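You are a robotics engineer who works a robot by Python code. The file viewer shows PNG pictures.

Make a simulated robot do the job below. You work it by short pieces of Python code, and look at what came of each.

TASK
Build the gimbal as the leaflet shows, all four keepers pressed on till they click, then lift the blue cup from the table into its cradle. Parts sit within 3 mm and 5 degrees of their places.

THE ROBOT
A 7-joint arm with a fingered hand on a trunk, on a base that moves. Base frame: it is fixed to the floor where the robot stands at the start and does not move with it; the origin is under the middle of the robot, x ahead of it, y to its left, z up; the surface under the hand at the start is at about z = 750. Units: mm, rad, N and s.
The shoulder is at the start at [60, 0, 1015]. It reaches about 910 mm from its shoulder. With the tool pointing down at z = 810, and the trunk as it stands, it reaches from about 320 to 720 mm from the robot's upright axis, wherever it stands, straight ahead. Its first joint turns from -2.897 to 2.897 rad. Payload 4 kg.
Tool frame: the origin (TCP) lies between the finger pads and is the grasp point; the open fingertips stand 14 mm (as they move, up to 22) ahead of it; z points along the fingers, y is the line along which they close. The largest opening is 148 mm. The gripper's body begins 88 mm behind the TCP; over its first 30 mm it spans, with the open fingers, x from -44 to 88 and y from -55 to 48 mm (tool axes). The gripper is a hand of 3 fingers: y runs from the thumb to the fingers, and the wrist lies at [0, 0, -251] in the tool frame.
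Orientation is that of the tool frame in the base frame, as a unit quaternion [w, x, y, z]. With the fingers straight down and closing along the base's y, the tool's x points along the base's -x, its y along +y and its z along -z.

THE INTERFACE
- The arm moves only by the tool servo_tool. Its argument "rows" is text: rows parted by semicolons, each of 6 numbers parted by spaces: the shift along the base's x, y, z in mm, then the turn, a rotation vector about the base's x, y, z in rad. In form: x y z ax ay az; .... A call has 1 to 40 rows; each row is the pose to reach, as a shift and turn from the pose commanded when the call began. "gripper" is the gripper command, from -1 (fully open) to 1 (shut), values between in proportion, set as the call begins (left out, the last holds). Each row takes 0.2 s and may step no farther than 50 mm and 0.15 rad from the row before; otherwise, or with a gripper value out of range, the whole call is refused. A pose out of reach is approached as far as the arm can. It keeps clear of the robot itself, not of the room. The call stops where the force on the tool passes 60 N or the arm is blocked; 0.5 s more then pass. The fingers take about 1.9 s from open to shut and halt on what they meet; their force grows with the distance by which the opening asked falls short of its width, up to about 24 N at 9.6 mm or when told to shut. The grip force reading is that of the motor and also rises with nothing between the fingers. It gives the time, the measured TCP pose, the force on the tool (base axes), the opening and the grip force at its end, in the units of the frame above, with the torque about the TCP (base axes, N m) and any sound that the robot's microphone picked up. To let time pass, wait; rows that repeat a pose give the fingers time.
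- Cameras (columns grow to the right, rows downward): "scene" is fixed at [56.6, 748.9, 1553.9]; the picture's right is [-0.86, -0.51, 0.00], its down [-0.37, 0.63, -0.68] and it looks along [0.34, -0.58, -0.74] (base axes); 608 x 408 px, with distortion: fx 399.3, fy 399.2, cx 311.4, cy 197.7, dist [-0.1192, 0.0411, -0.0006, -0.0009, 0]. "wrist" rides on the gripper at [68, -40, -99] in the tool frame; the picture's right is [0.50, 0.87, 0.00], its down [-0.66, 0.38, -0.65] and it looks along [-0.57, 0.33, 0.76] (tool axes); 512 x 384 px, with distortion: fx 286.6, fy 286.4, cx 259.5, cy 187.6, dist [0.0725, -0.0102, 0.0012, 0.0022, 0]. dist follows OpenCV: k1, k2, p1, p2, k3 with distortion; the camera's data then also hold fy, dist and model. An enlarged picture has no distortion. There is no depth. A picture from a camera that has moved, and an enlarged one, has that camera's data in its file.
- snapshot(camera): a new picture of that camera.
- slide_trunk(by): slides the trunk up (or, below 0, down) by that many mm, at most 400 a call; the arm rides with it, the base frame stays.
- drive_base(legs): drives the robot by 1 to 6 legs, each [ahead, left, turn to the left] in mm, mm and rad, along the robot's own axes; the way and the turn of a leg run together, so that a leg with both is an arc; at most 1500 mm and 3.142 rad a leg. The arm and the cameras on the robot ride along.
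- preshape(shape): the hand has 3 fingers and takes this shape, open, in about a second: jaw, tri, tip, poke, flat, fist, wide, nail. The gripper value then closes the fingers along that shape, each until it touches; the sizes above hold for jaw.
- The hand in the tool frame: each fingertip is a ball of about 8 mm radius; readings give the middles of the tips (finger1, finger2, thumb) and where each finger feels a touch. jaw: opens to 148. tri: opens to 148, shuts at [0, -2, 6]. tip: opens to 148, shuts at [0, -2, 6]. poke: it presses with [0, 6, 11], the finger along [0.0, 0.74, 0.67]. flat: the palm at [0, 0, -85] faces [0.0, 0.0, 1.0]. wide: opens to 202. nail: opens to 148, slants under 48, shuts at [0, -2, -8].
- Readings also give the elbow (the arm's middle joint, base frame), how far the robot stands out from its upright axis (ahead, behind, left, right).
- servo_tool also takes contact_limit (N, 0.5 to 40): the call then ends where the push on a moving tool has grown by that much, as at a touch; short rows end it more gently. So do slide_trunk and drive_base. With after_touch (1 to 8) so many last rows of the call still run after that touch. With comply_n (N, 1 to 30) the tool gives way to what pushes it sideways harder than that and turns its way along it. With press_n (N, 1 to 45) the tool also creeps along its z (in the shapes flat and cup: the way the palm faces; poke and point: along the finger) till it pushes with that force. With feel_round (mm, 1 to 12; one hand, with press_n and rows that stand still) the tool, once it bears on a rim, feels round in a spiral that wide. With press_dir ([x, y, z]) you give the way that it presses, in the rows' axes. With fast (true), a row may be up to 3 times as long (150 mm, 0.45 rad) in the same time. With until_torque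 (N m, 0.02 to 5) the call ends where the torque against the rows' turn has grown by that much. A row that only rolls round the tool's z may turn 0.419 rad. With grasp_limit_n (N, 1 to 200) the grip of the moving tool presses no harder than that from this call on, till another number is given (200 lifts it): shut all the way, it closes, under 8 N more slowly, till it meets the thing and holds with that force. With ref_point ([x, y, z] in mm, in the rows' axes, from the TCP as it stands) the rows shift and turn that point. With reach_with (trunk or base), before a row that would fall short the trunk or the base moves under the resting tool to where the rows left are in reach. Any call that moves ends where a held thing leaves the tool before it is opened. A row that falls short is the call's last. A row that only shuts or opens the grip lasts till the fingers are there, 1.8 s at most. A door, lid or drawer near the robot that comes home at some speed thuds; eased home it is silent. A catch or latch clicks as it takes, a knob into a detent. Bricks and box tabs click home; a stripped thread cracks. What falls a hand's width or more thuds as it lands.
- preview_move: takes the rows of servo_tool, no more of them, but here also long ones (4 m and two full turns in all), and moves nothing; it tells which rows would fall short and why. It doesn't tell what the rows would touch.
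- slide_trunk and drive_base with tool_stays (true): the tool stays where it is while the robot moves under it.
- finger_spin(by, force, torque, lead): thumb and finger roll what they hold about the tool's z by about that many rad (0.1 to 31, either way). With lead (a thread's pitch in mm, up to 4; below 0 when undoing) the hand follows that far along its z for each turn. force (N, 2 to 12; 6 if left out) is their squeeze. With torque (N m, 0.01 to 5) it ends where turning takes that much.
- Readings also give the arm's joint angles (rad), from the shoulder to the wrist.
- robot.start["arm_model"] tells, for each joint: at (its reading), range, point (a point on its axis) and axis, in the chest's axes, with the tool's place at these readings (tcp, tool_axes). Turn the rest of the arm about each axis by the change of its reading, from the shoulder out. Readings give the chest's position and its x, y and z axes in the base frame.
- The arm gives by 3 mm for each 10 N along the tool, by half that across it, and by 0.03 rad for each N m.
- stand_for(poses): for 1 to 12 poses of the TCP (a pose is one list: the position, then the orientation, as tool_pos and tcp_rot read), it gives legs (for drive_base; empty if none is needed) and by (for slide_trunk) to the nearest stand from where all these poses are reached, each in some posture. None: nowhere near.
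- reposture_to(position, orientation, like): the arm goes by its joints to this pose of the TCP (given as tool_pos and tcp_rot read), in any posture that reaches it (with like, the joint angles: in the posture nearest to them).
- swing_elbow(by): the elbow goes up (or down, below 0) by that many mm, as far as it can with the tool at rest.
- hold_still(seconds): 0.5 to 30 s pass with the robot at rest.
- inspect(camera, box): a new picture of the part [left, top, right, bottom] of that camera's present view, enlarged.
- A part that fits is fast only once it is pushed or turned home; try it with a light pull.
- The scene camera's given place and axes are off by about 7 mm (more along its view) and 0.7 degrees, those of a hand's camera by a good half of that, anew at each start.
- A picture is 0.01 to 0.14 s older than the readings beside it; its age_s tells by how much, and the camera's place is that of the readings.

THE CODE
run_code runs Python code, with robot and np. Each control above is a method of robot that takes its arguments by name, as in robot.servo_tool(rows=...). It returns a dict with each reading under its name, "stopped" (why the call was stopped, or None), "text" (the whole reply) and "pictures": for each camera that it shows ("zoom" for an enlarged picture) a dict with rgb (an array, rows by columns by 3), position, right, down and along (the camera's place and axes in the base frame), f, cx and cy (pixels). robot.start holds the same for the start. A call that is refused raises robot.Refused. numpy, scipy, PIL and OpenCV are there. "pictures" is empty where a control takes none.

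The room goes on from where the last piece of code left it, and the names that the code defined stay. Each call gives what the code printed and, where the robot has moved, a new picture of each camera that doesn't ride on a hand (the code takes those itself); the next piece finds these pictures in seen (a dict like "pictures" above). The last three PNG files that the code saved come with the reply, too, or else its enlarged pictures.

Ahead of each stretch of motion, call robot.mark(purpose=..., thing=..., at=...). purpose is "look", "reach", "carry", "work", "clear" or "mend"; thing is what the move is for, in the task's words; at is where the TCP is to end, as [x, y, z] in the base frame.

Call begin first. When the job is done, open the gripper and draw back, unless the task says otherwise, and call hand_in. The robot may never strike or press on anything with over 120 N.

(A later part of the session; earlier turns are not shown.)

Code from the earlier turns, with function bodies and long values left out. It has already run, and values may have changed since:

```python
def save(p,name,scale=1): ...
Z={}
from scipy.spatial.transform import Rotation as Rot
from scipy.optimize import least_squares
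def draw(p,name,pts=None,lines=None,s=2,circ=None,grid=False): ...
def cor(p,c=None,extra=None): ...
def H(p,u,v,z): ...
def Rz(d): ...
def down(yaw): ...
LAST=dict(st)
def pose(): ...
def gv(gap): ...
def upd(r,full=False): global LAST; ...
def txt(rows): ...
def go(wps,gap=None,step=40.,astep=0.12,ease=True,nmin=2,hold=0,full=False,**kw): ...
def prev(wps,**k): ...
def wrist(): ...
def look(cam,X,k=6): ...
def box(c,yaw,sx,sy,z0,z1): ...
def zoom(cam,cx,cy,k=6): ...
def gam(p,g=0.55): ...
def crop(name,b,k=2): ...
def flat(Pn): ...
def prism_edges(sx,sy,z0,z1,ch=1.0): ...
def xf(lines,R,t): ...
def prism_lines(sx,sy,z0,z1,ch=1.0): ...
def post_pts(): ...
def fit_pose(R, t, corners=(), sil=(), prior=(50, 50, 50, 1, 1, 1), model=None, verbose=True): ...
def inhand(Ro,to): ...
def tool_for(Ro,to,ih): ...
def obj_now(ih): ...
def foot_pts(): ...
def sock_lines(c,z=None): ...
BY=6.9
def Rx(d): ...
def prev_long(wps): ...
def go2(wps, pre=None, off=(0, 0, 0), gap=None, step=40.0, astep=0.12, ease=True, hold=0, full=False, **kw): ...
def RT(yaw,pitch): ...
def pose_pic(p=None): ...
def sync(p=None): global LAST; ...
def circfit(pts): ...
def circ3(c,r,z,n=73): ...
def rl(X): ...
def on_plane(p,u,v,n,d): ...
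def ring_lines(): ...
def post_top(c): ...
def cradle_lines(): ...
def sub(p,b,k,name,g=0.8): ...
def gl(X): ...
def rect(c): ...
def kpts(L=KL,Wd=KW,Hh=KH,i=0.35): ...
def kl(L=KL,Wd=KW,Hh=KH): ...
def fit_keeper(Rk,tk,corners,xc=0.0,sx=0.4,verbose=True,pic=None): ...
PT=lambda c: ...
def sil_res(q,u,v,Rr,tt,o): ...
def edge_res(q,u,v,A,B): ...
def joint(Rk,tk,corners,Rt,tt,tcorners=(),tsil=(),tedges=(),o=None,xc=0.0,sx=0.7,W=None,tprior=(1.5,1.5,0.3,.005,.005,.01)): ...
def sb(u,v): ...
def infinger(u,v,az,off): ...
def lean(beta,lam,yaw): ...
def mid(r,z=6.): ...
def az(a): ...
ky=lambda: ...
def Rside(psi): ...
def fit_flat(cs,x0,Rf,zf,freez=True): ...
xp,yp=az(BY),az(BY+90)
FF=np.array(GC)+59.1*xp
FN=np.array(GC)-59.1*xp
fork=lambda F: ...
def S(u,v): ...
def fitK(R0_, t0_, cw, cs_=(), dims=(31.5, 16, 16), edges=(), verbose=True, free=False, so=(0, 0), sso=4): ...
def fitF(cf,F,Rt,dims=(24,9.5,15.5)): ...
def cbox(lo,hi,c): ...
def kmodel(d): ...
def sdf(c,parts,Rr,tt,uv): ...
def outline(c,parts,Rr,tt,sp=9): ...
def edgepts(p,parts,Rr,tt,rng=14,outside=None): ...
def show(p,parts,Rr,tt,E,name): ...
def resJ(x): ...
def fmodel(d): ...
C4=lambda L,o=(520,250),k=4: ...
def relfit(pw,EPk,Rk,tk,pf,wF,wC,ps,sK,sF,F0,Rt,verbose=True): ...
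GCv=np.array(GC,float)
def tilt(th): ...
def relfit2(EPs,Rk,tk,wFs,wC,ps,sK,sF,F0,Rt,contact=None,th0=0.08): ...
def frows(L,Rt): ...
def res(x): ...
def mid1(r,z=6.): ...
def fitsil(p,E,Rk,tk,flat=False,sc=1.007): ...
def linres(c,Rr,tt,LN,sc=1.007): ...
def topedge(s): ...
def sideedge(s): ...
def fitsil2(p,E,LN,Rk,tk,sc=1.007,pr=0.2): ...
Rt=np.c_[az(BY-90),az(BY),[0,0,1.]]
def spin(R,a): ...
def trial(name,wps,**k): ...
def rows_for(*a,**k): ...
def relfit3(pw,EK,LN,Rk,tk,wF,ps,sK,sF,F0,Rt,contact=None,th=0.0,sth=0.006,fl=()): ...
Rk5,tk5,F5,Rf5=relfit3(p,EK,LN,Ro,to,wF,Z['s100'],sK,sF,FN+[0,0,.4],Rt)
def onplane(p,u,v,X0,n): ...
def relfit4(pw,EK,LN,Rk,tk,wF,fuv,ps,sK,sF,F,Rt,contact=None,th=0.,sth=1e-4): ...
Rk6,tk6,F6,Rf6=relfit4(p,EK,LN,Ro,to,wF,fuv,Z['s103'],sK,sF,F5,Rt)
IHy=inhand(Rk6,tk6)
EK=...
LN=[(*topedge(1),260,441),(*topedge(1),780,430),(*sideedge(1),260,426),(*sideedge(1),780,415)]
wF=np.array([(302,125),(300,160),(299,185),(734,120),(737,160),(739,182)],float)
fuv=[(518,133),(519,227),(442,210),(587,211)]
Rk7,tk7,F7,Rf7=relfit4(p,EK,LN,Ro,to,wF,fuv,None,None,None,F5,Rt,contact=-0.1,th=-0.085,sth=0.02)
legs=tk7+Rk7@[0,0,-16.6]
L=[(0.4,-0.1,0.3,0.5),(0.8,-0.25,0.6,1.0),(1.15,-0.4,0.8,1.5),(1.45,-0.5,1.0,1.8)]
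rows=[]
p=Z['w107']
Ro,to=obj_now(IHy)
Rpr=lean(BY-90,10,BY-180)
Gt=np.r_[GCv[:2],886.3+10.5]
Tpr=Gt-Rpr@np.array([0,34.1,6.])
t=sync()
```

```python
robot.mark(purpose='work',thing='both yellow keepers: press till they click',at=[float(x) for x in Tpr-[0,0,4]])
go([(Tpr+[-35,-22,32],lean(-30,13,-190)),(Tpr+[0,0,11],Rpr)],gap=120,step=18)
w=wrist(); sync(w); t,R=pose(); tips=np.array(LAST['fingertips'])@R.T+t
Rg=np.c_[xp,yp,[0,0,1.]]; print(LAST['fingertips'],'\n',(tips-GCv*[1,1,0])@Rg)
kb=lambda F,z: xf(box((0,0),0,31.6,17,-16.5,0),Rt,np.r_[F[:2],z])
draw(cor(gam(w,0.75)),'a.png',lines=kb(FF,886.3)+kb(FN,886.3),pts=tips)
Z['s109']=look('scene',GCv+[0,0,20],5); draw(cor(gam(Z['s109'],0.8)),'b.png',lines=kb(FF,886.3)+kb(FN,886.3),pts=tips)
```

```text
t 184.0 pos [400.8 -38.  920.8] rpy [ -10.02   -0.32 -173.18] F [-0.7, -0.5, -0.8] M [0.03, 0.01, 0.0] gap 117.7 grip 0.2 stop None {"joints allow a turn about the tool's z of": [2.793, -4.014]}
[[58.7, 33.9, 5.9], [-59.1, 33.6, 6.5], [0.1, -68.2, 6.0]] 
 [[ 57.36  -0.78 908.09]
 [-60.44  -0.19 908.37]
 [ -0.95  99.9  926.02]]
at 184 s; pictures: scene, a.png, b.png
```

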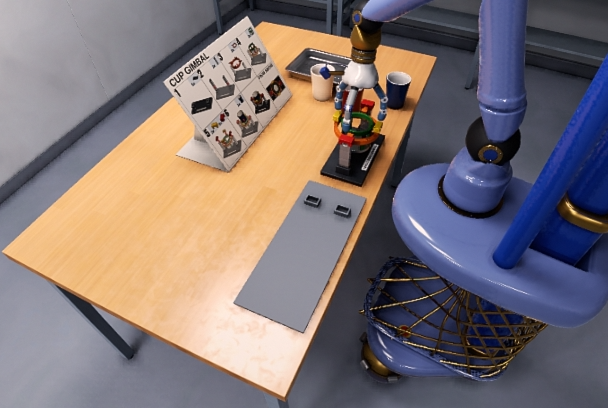

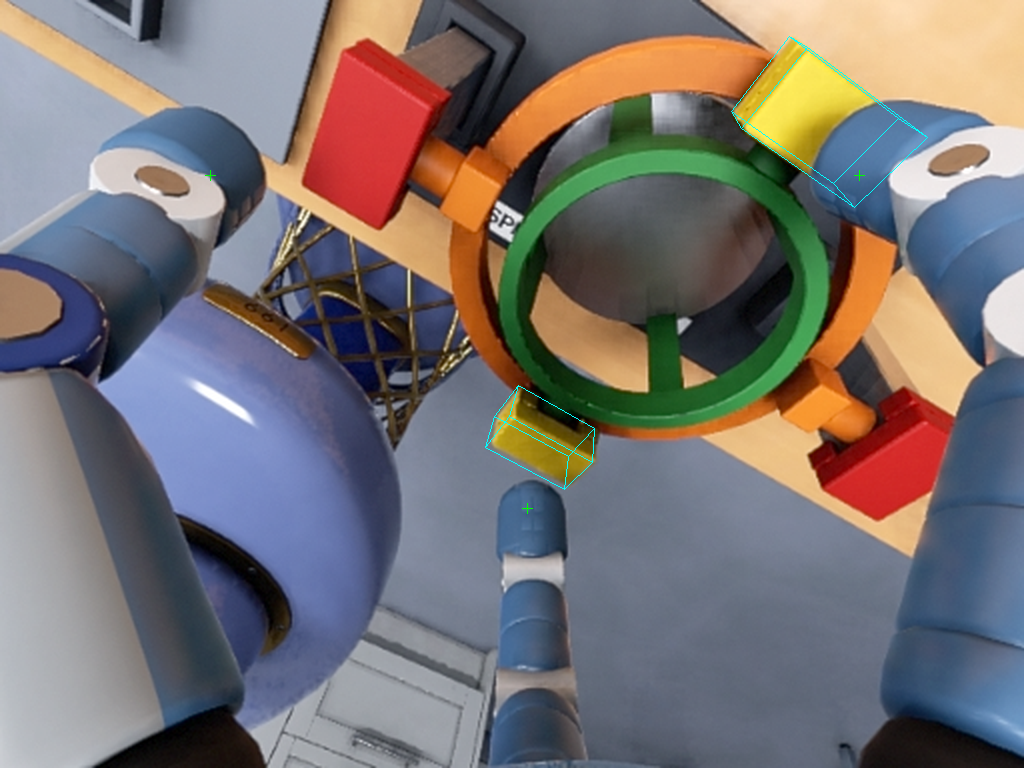

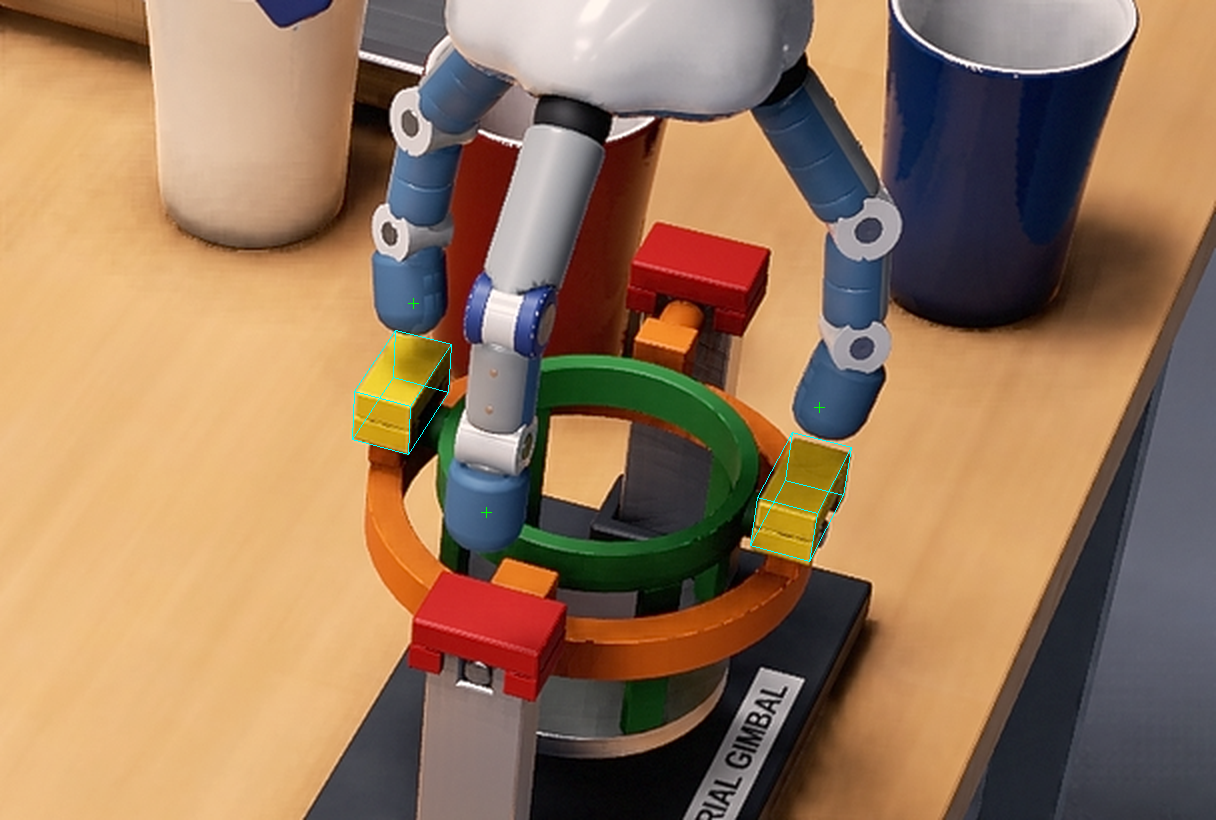

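```python
d=1.3*xp+0.3*yp
rows=np.array([[d[0]*min(1,z/8),d[1]*min(1,z/8),-z,0,0,0] for z in (4,8,10.5,12.5,14,15.5,17,18.5,20,21.5,23,24.5,26)])
r=upd(robot.servo_tool(rows=txt(rows),contact_limit=30),True)
w=wrist(); sync(w); t,R=pose(); tips=np.array(LAST['fingertips'])@R.T+t; print((tips-GCv*[1,1,0])@Rg)
Z['s110']=look('scene',GCv+[0,0,10],6); draw(cor(gam(Z['s110'],0.8)),'b.png',lines=kb(FF,884.7)+kb(FN,884.7))
Z['w110']=look('wrist',FN+[0,0,4],6); save(gam(Z['w110'],0.6),'a.png',2)
```

```text
t: 187.2
tool_pos: [402.6, -38.1, 907.8]
tcp_rot: [-0.076, 0.996, 0.056, -0.007]
contact_force: [0.4, 0.3, 5.7]
moment: [-0.18, -0.05, 0.0]
finger_gap: 122.0
finger_force: 0.1
shape: jaw
fingertips: [[59.5, 35.0, 6.0], [-58.2, 35.1, 6.9], [0.1, -68.2, 6.0]]
touch: [[61.4, 42.2, 14.4], [-59.3, 42.2, 15.4], -]
joint angles: [-0.145, 0.175, -0.394, 2.131, 0.262, 0.927, 1.047]
elbow: [151.4, -2.3, 1343.5]
joints allow a turn about the tool's z of: [2.094, -4.014]
trunk travel left (down, up): [-451.0, 139.0]
robot x, y, heading: [-0.7, 0.2, 0.0]
stands out: [496.0, 285.0, 328.0, 261.0]
chest position: [-0.0, 0.6, 1015.3]
chest axes: [[1.0, -0.0001, 0.0002], [0.0001, 1.0, -0.0001], [-0.0002, 0.0001, 1.0]]
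heard: snap, snap
stopped in row 13: the force on the tool changed by as much as was asked; the commanded pose now lies on the row's line, as far along as the tool got
[[ 59.88  -2.98 895.75]
 [-57.82  -1.93 895.61]
 [  1.46  99.55 911.68]]
at 187 s; pictures: scene, b.png, a.png
```

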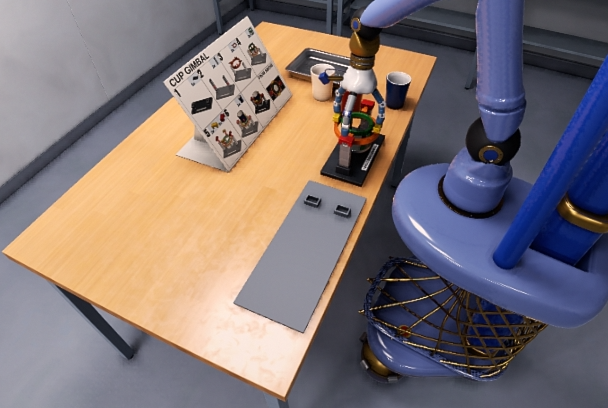

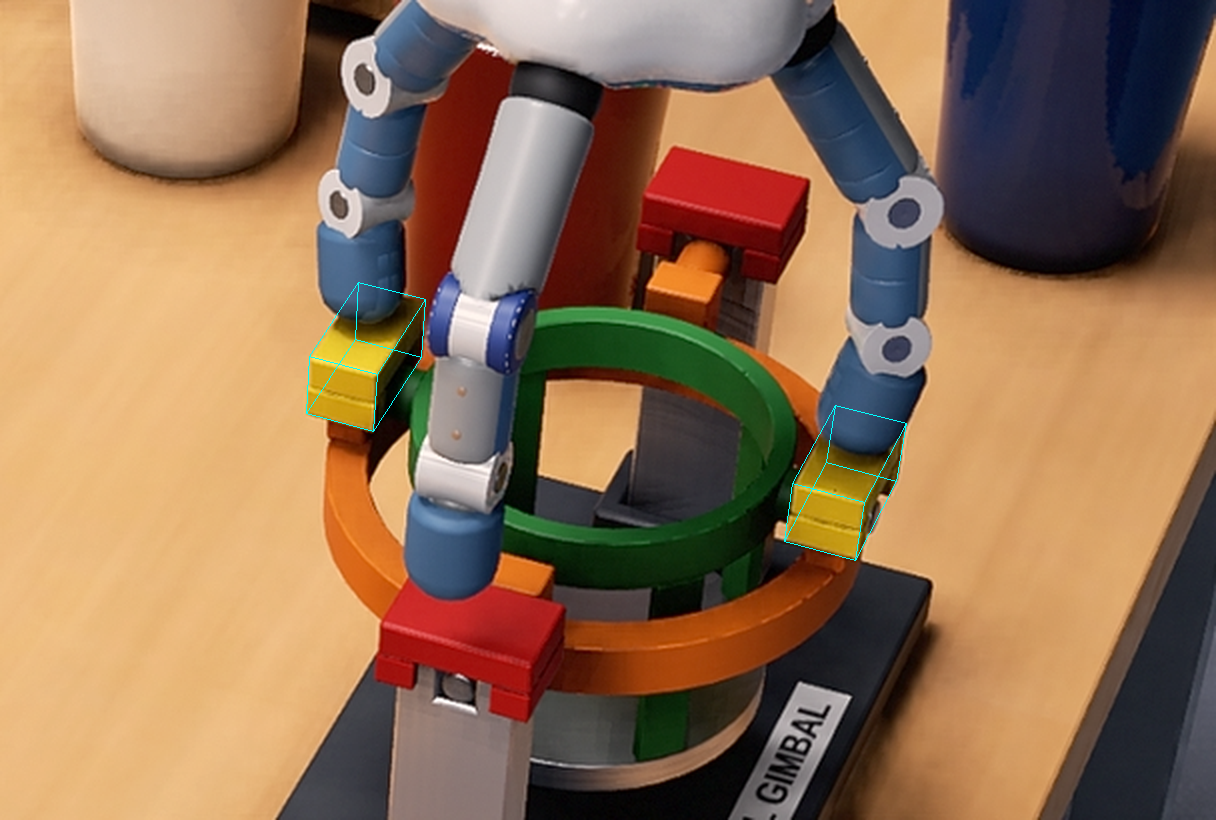

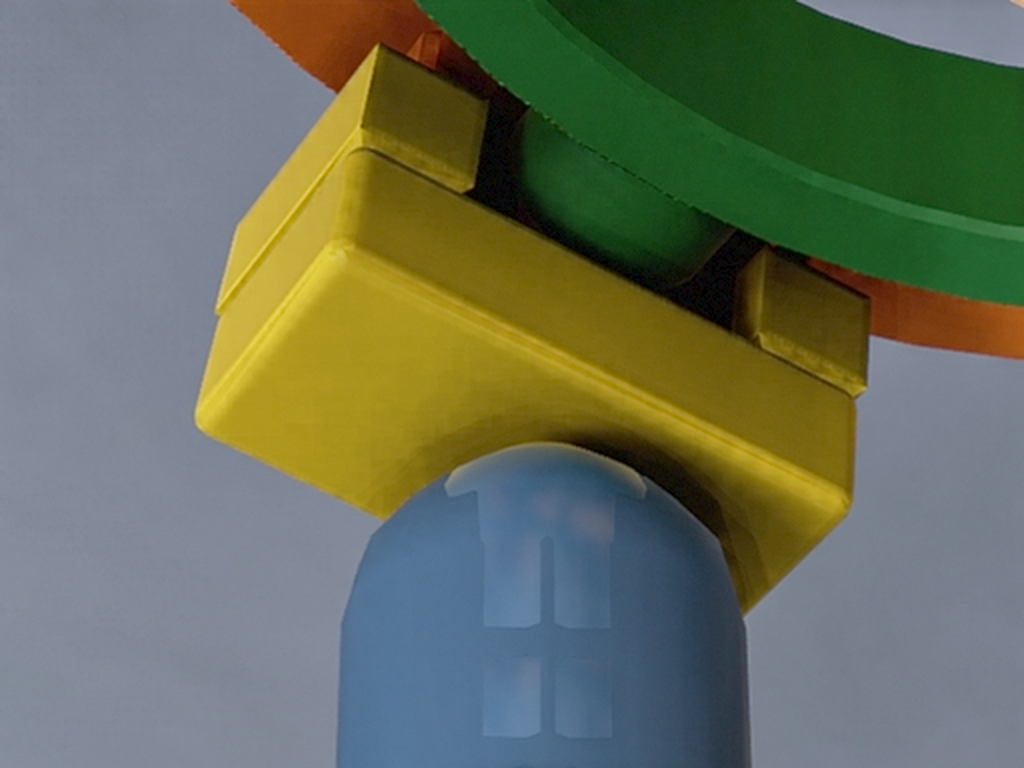

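```python
Z['s111']=zoom('scene',397,91,6); save(gam(Z['s111'],0.75),'a.png',2)
save(gam(Z['cups'],0.8),'b.png',2)
Z['s111l']=look('scene',np.array([750,-30,830]),6); save(Z['s111l'],'c.png',2)
```

```text
at 187 s; pictures: a.png, b.png, c.png
```

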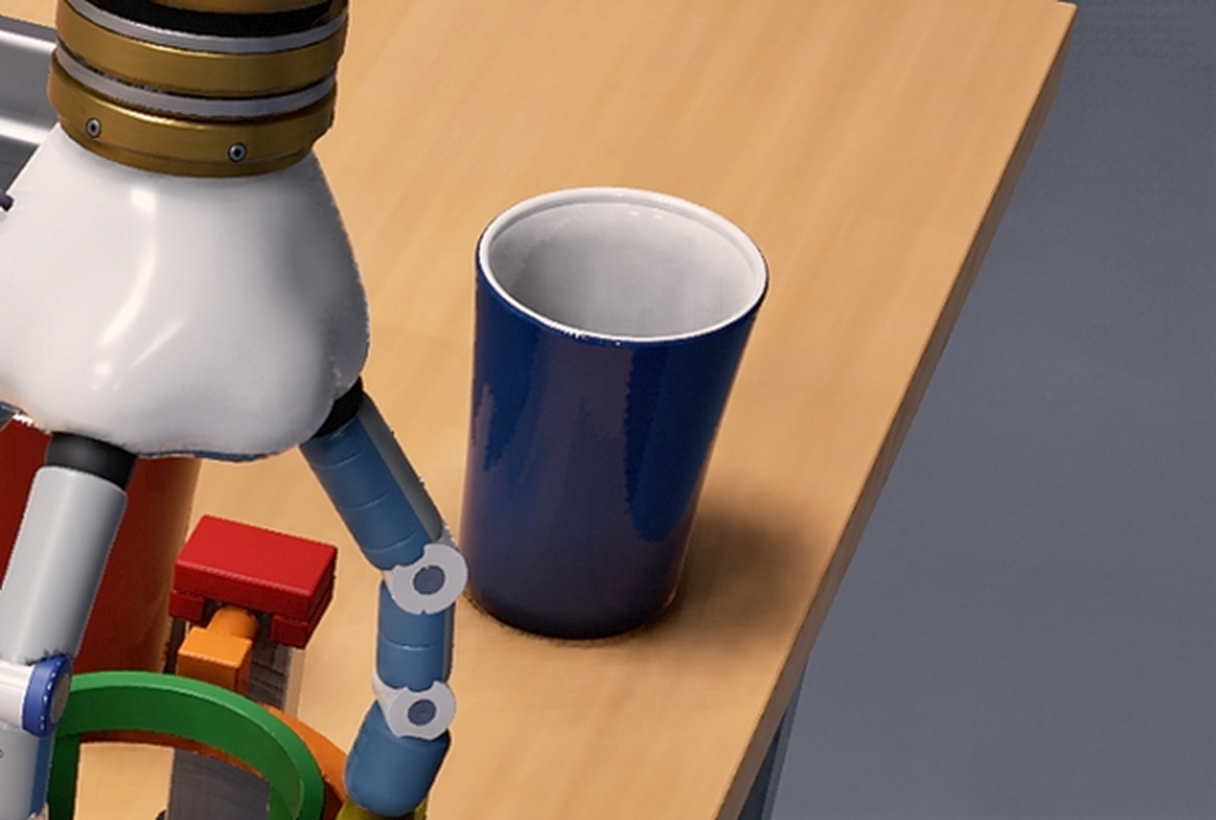

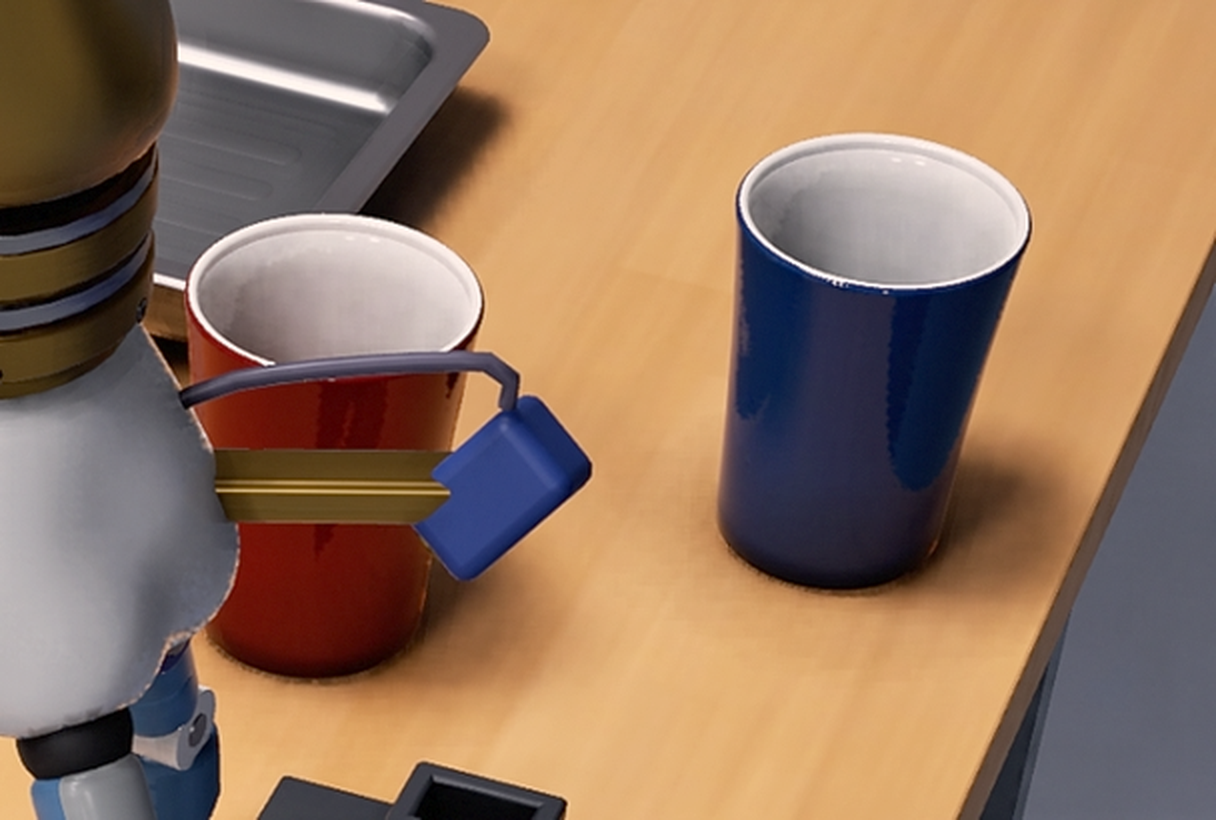

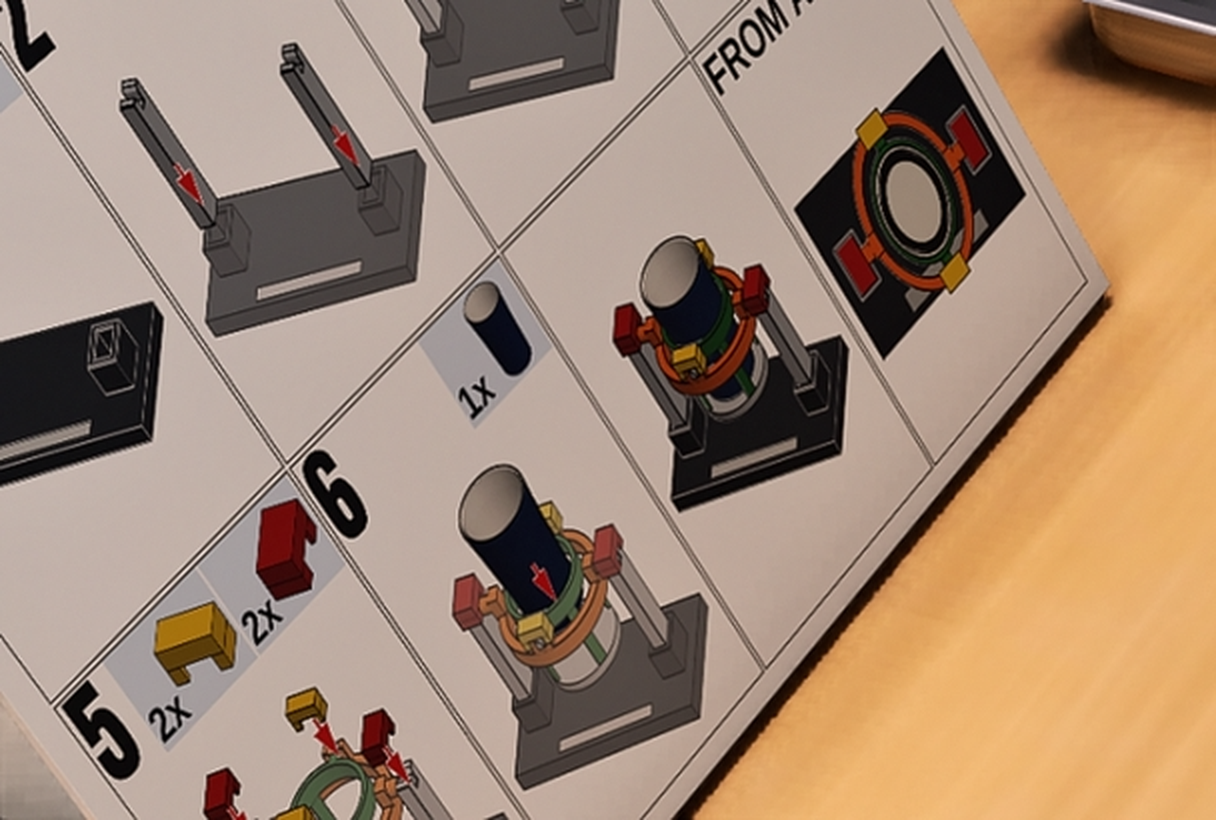

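```python
def cupV(x): return np.vstack([circ3(x[:2],x[2],749.8+1.5,90),circ3(x[:2],x[3],x[4]-1,90),circ3(x[:2],x[3]-1,x[4],90),circ3(x[:2],x[2]-2,749.8,90)])
def fitcup(p,sil,rim,x0):
    c=cor(p)
    def res(x):
        rr=[np.linalg.norm(H(p,u,v,x[4]-0.5)[:2]-x[:2])-(x[3]-0.5) for u,v in rim]
        return np.r_[sdf(c,[cupV(x)],np.eye(3),np.zeros(3),np.array(sil,float))/1.5,np.array(rr)/0.6]
    s=least_squares(res,x0,loss='soft_l1'); print(s.x,s.fun.round(1)); return s.x
pc=Z['cups']
cb=fitcup(pc,[(740,187),(780,150),(860,133),(950,145),(1010,181),(1032,225),(736,250),(728,400),(719,505),(1015,275),(980,385),(942,525),(730,548),(770,575),(840,589),(900,578),(932,553)],[(790,266),(870,290),(960,284)],[400,-400,30,38,860])
cr=fitcup(pc,[(189,275),(230,229),(310,213),(400,226),(465,264),(484,305),(188,340),(206,625),(445,470),(428,600),(240,660),(310,677),(380,663),(418,632)],[(240,351)],[500,-330,30,38,860])
draw(cor(pc),'a.png',lines=[circ3(cb[:2],cb[2],751),circ3(cb[:2],cb[3],cb[4]-1),circ3(cr[:2],cr[2],751),circ3(cr[:2],cr[3],cr[4]-1)])
draw(cor(Z['s111']),'b.png',lines=[circ3(cb[:2],cb[2],751),circ3(cb[:2],cb[3],cb[4]-1)])
```

```text
[ 405.07 -378.19   31.81   40.65  855.73] [ 0.   0.2  0.3  1.5  0.5 -0.  -1.2 -1.8  0.1 -2.2 -2.7  0.8  0.6  0.1 -0.4 -0.3  0.5  1.5  1.7 -0.1]
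[ 518.51 -264.26   32.87   40.3   855.35] [ 0.4  3.   0.  -1.6 -1.2  0.9  0.1 -3.4 -3.7  1.7  0.1  0.6 -0.3  0.5 -0.4]
at 187 s; pictures: a.png, b.png
```

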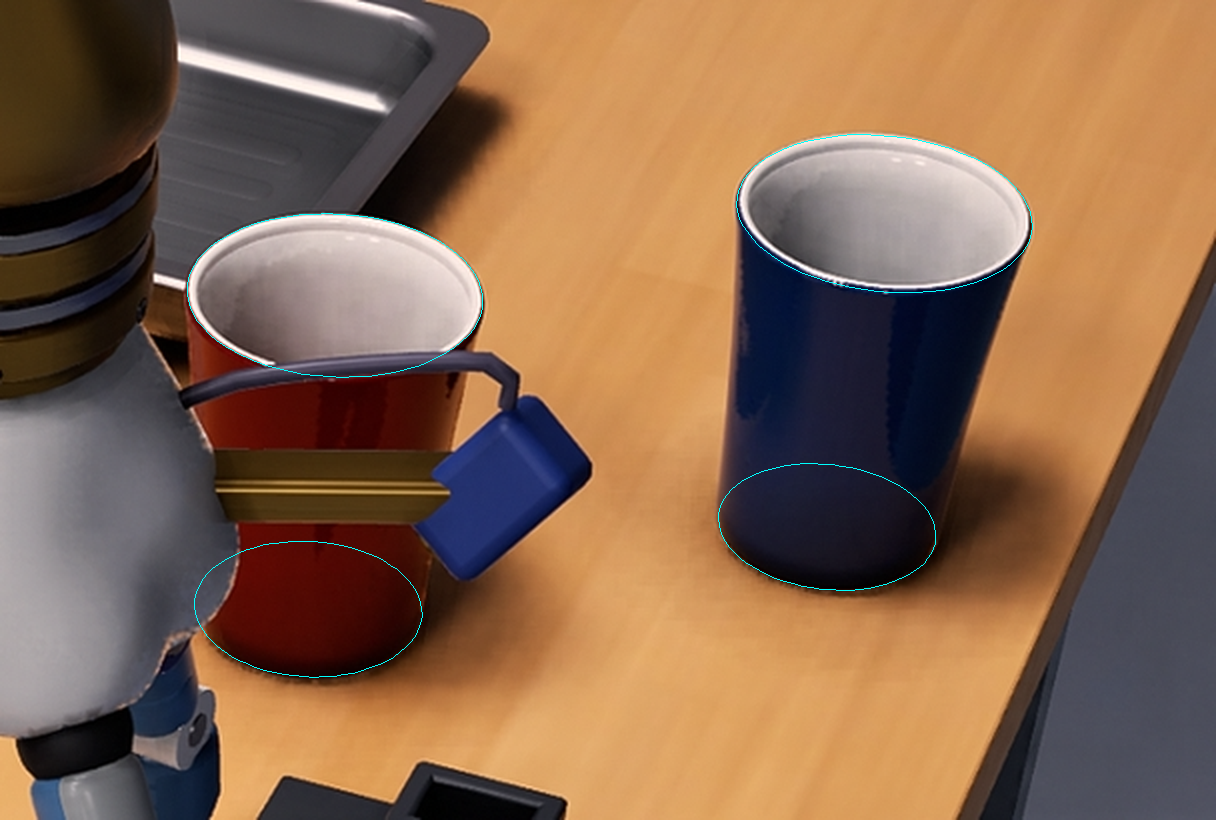

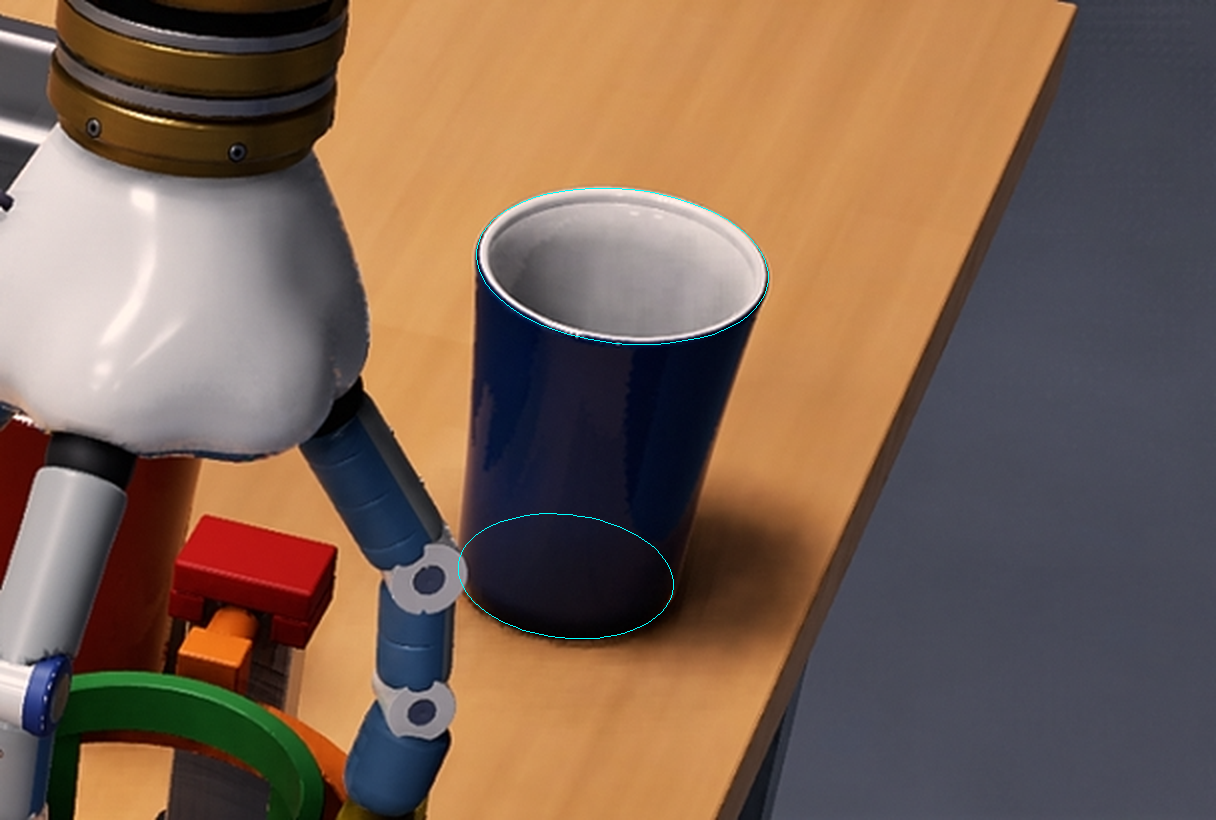

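```python
Rc=down(BY-180); Tc=np.array([cb[0],cb[1],846.])
robot.mark(purpose='reach',thing='blue cup',at=[float(x) for x in Tc])
t=sync()
wps=[(t+[0,-2,20],None),(np.array([404,-120,950.]),lean(BY-90,6,BY-180)),(np.array([405,-320,930.]),Rc),(Tc+[0,0,42],Rc)]
prev(wps,step=36)
go(wps,step=36)
w=wrist(); Z['w113']=w
draw(cor(gam(w,0.8)),'a.png',lines=[circ3(cb[:2],cb[2],751),circ3(cb[:2],cb[3],cb[4]-1)])
Z['s113']=look('scene',GCv+[0,0,-15],6); save(gam(Z['s113'],0.8),'b.png',2)
```

```text
every row is in reach
fingertips at the last pose, as now bent (base frame): [[467.0, -403.0, 880.0], [350.0, -419.0, 879.0], [395.0, -309.0, 882.0]]
t 190.3 pos [ 402.3 -377.6  887.3] rpy [  -1.72   -0.   -172.55] F [0.0, 0.6, 0.0] M [-0.02, 0.0, -0.01] gap 121.0 grip 0.0 stop None {"joints allow a turn about the tool's z of": [3.142, -4.363]}
at 190 s; pictures: scene, a.png, b.png
```

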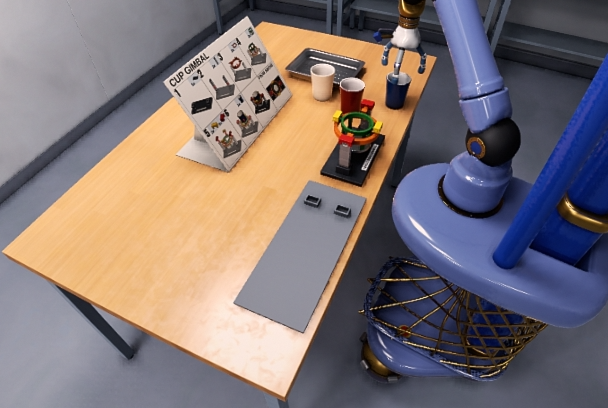

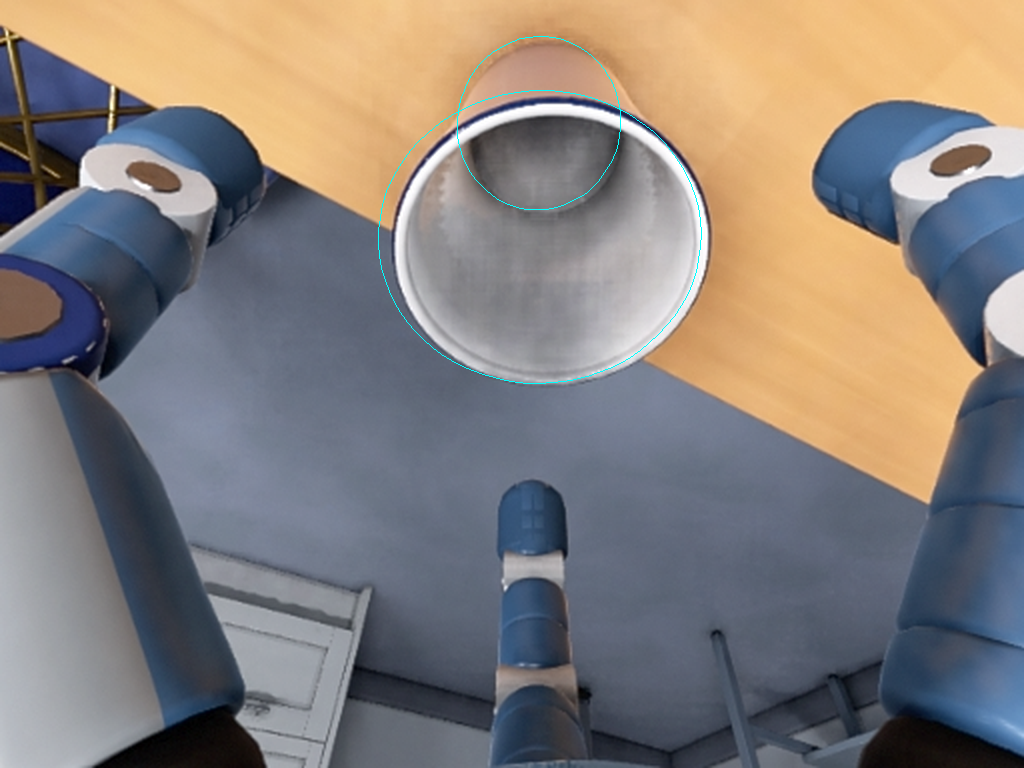

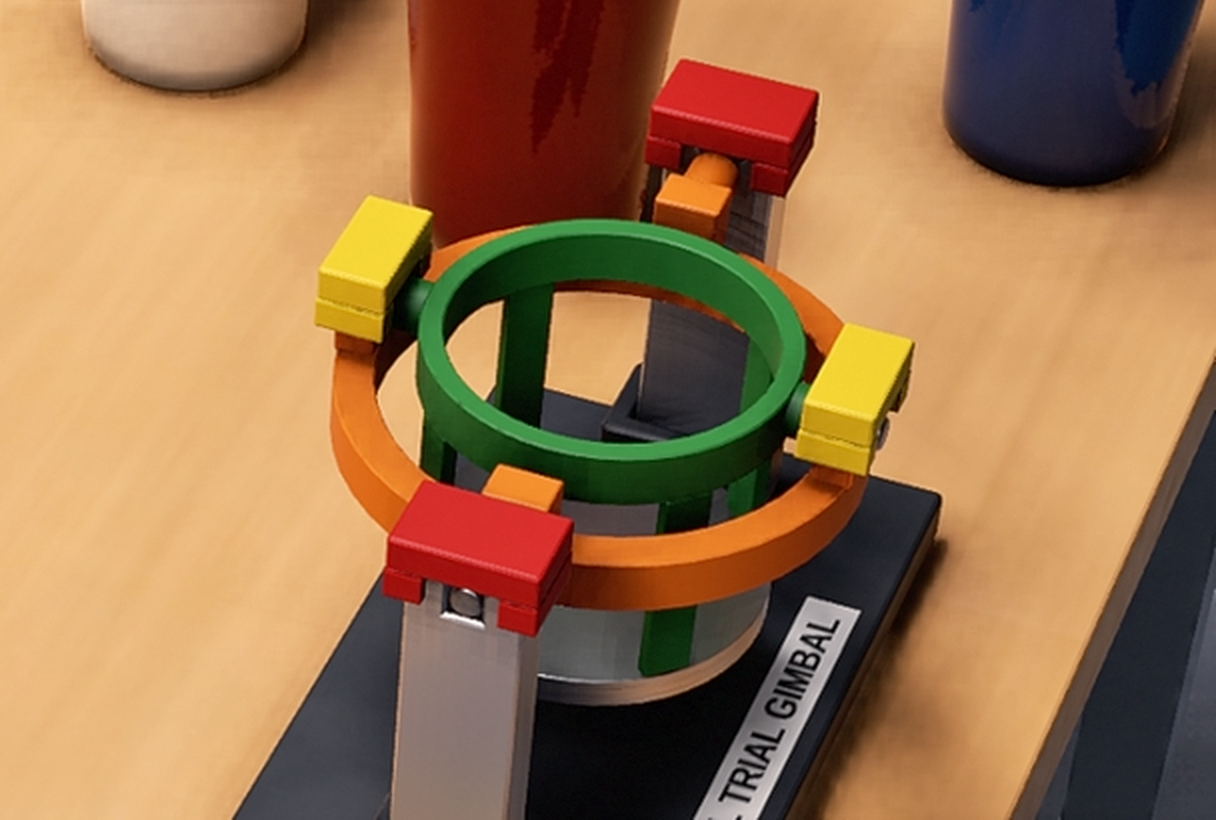

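```python
w=Z['w113']
rimw=np.array([(394,240),(420,165),(480,112),(550,97),(620,108),(680,155),(712,235),(695,305),(640,362),(550,385),(465,363),(410,305)],float)
sils=np.array([(740,187),(780,150),(860,133),(950,145),(1010,181),(1032,225),(736,250),(728,400),(719,505),(1015,275),(980,385),(942,525),(730,548),(770,575),(840,589),(900,578),(932,553)],float)
def res(x):
    V=cupV(x[:5]); rim=V[90:270]
    return np.r_[sdf(cor(w),[rim],np.eye(3),np.zeros(3),rimw)/1.5,sdf(cor(w),[V],np.eye(3),np.zeros(3),np.array([(545,43),(490,65),(600,70)],float))/3,sdf(cor(pc),[V],np.eye(3),np.zeros(3),sils+x[5:7])/2,x[5:7]/6]
s=least_squares(res,np.r_[cb,0,0],loss='soft_l1'); print(s.x,s.fun.round(1)); cb2=s.x[:5]
Tc=np.array([cb2[0],cb2[1],cb2[4]-10]); t=sync(w); print(Tc-t)
```

```text
[ 406.61 -381.15   31.8    40.2   856.37   -1.     -6.34] [-0.5 -0.1  1.7  0.2  0.5 -1.9 -0.6  0.4  1.3 -0.1 -0.2 -1.2 -1.4  0.1 -3.1  0.7 -0.  -0.3  0.6  0.2  0.8 -0.1 -0.9  0.3 -0.6 -1.4  0.8  0.7  0.3
 -0.   0.   0.6 -0.2 -1.1]
[  3.5   -2.92 -40.46]
at 190 s; pictures: none, as the robot has not moved
```

```python
go([(Tc+[0,0,20],Rc),(Tc,Rc)],gap=100,step=14)
w=wrist(); sync(w); t,R=pose()
draw(cor(gam(w,0.8)),'a.png',lines=[circ3(cb2[:2],cb2[2],751),circ3(cb2[:2],cb2[3],cb2[4]-1)]); print(t-Tc)
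```

```text
t 191.7 pos [ 407.2 -379.9  845.4] rpy [   0.14    0.34 -172.89] F [-0.1, 0.5, 0.5] M [0.04, -0.01, 0.01] gap 99.3 grip 0.2 stop None {"joints allow a turn about the tool's z of": [3.142, -4.363]}
[ 1.33  2.26 -1.06]
at 192 s; pictures: scene, a.png
```

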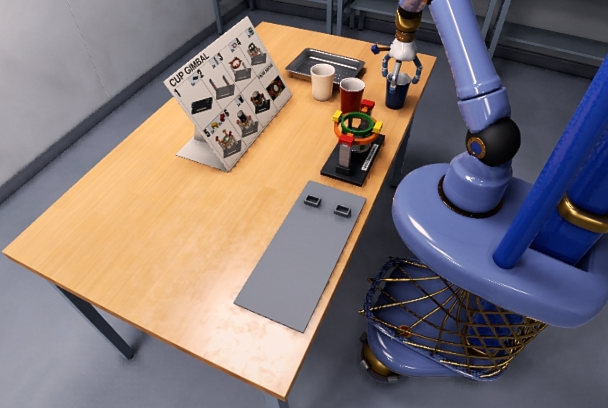

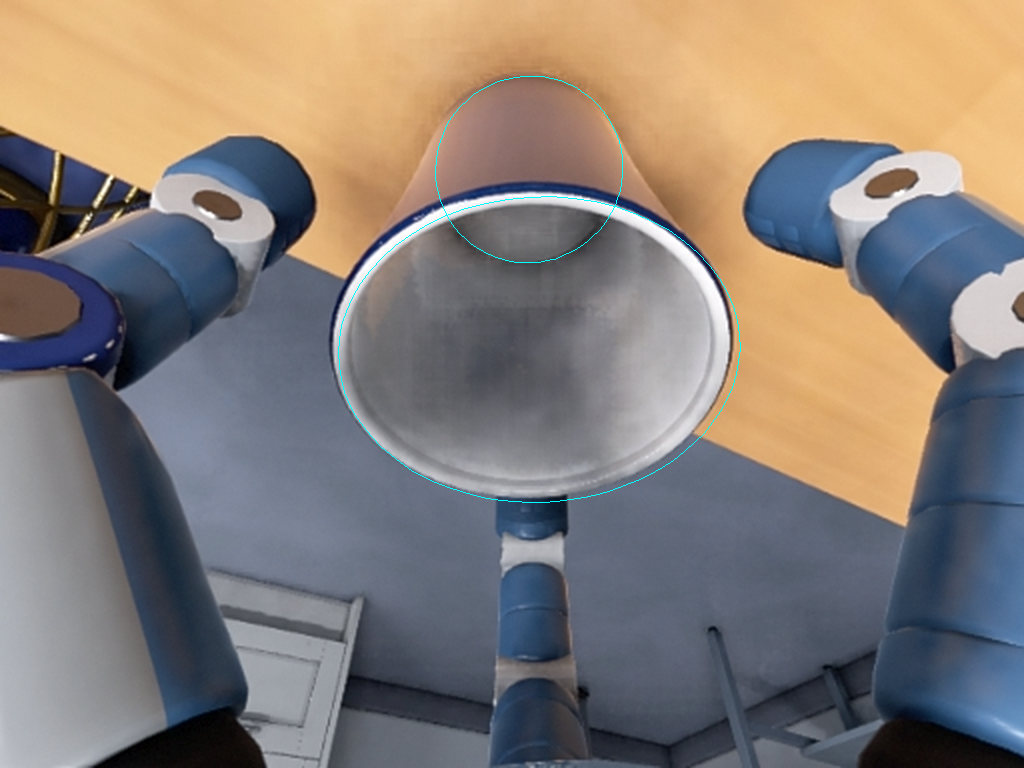

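```python
r=upd(robot.servo_tool(rows='0 0 0 0 0 0',gripper=1,grasp_limit_n=10),True)
w=wrist(); Z['w116']=w; sync(w); t,R=pose()
draw(cor(gam(w,0.8)),'a.png',lines=[circ3(t[:2],cb2[2],751),circ3(t[:2],cb2[3],cb2[4]-1)])
```

```text
t: 194.2
tool_pos: [407.2, -380.0, 844.9]
tcp_rot: [0.0, 0.998, 0.062, 0.002]
contact_force: [-0.9, 0.5, -0.6]
mean force: [-0.08, -0.24, -0.17]
moment: [0.01, 0.0, 0.03]
finger_gap: 73.7
finger_force: 9.7
shape: jaw
fingertips: [[38.4, 20.9, 6.0], [-39.9, 23.2, 5.2], [0.3, -45.4, 6.1]]
touch: [[33.5, 19.0, 5.1], [-34.7, 20.0, 5.2], [0.5, -39.1, 5.4]]
joint angles: [0.492, 0.705, -0.496, 1.566, 0.387, 0.965, 0.34]
elbow: [267.2, -128.8, 1250.4]
joints allow a turn about the tool's z of: [3.142, -4.363]
trunk travel left (down, up): [-451.0, 139.0]
robot x, y, heading: [-0.7, 0.2, 0.0]
stands out: [496.0, 285.0, 327.0, 434.0]
chest position: [0.2, 0.4, 1015.6]
chest axes: [[1.0, 0.0, -0.0001], [0.0, 1.0, 0.0001], [0.0001, -0.0001, 1.0]]
at 194 s; pictures: scene, a.png
```

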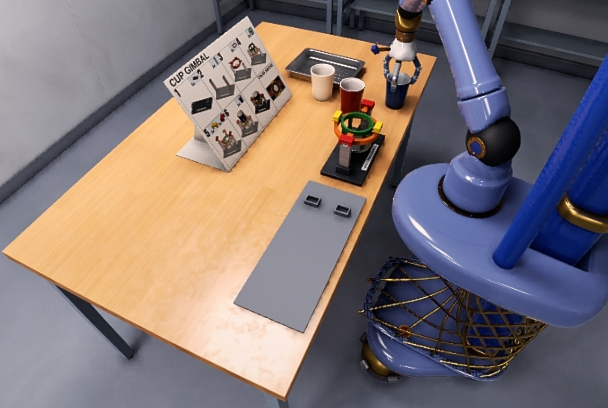

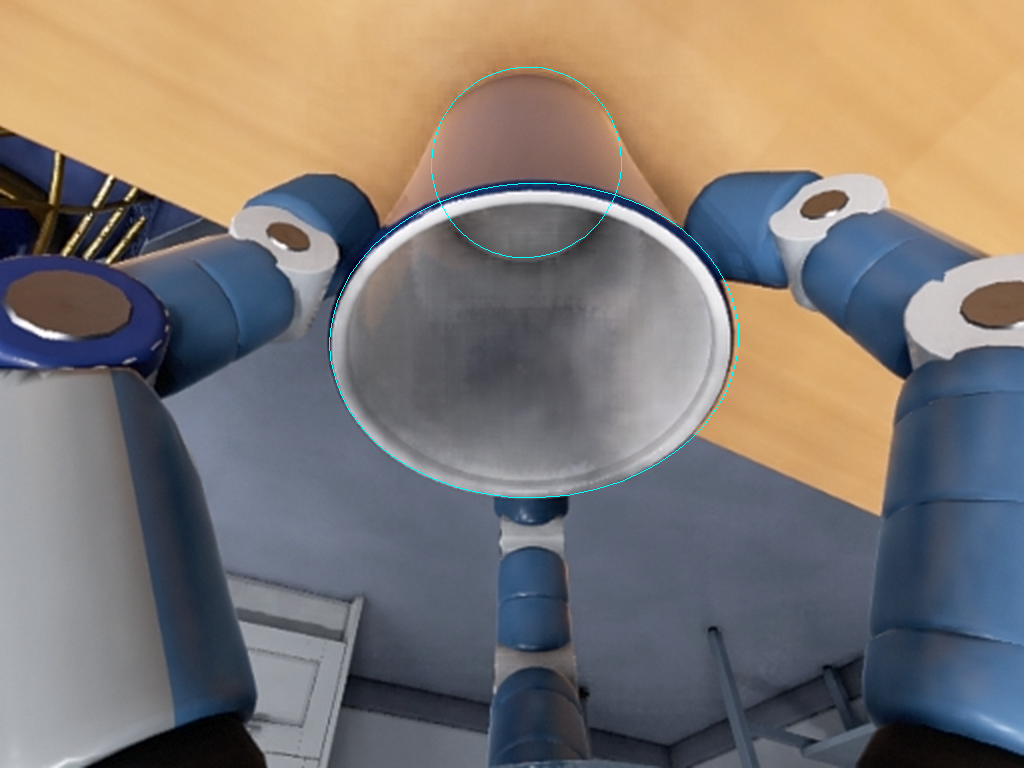

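```python
hb=t[2]-749.8; print(hb)
Th=np.r_[GCv[:2]+[0.8,0.1],873.8+hb+9]
robot.mark(purpose='carry',thing='blue cup',at=[float(Th[0]),float(Th[1]),float(807.8+hb)])
wps=[(t+[0,1,35],Rc),(np.array([405,-330,975.]),Rc),(np.array([406,-215,1014.]),Rc),(np.array([407,-105,1012.]),Rc),(Th+[0,-2,14],Rc),(Th,Rc)]
rows=rows_for(wps,step=26); print((rows[:,:3]+t-[0,0,hb]).round(0)); prev(wps,step=26)
go(wps,step=26,hold=2,full=True)
w=wrist(); Z['w117']=w; sync(w); t,R=pose()
draw(cor(gam(w,0.8)),'a.png',lines=[circ3(t[:2],cb2[2],t[2]-hb+1),circ3(t[:2],cb2[3],t[2]-hb+105.5),circ3(GCv[:2],39.7,873.8),circ3(GCv[:2],45,873.8)])
Z['s117']=look('scene',GCv+[0,0,40],5); draw(cor(gam(Z['s117'],0.8)),'b.png',lines=[circ3(t[:2],cb2[2],t[2]-hb+1),circ3(t[:2],cb2[3],t[2]-hb+105.5),circ3(GCv[:2],39.7,873.8)])
```

```text
95.05078706962581
[[ 408. -379.  761.]
 [ 408. -378.  782.]
 [ 408. -374.  806.]
 [ 407. -365.  832.]
 [ 406. -352.  855.]
 [ 405. -337.  874.]
 [ 405. -321.  886.]
 [ 405. -301.  897.]
 [ 405. -276.  907.]
 [ 406. -251.  915.]
 [ 406. -225.  919.]
 [ 406. -200.  919.]
 [ 406. -175.  919.]
 [ 406. -150.  918.]
 [ 407. -125.  918.]
 [ 407. -102.  917.]
 [ 408.  -78.  904.]
 [ 408.  -72.  891.]
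 [ 408.  -71.  883.]]
every row is in reach
fingertips at the last pose, as now bent (base frame): [[447.0, -88.0, 973.0], [370.0, -99.0, 973.0], [402.0, -27.0, 973.0]]
t: 198.5
tool_pos: [407.5, -72.4, 978.9]
tcp_rot: [-0.002, 0.998, 0.056, -0.001]
contact_force: [-0.4, 0.7, -3.1]
mean force: [0.16, 0.19, -2.43]
moment: [-0.04, -0.02, -0.01]
finger_gap: 73.6
finger_force: 9.5
shape: jaw
fingertips: [[37.6, 21.6, 5.9], [-39.9, 23.2, 5.2], [0.3, -45.4, 6.1]]
touch: [[32.4, 18.6, 5.4], [-34.6, 20.1, 4.3], [-0.1, -39.0, 5.2]]
joint angles: [-0.148, 0.051, -0.368, 2.016, 0.026, 1.082, 1.227]
elbow: [115.2, -7.2, 1350.2]
joints allow a turn about the tool's z of: [1.745, -4.189]
trunk travel left (down, up): [-451.0, 139.0]
robot x, y, heading: [-0.7, 0.2, 0.0]
stands out: [496.0, 285.0, 327.0, 261.0]
chest position: [0.2, 0.5, 1015.6]
chest axes: [[1.0, 0.0, -0.0001], [0.0, 1.0, 0.0], [0.0001, 0.0, 1.0]]
at 199 s; pictures: scene, a.png, b.png
```

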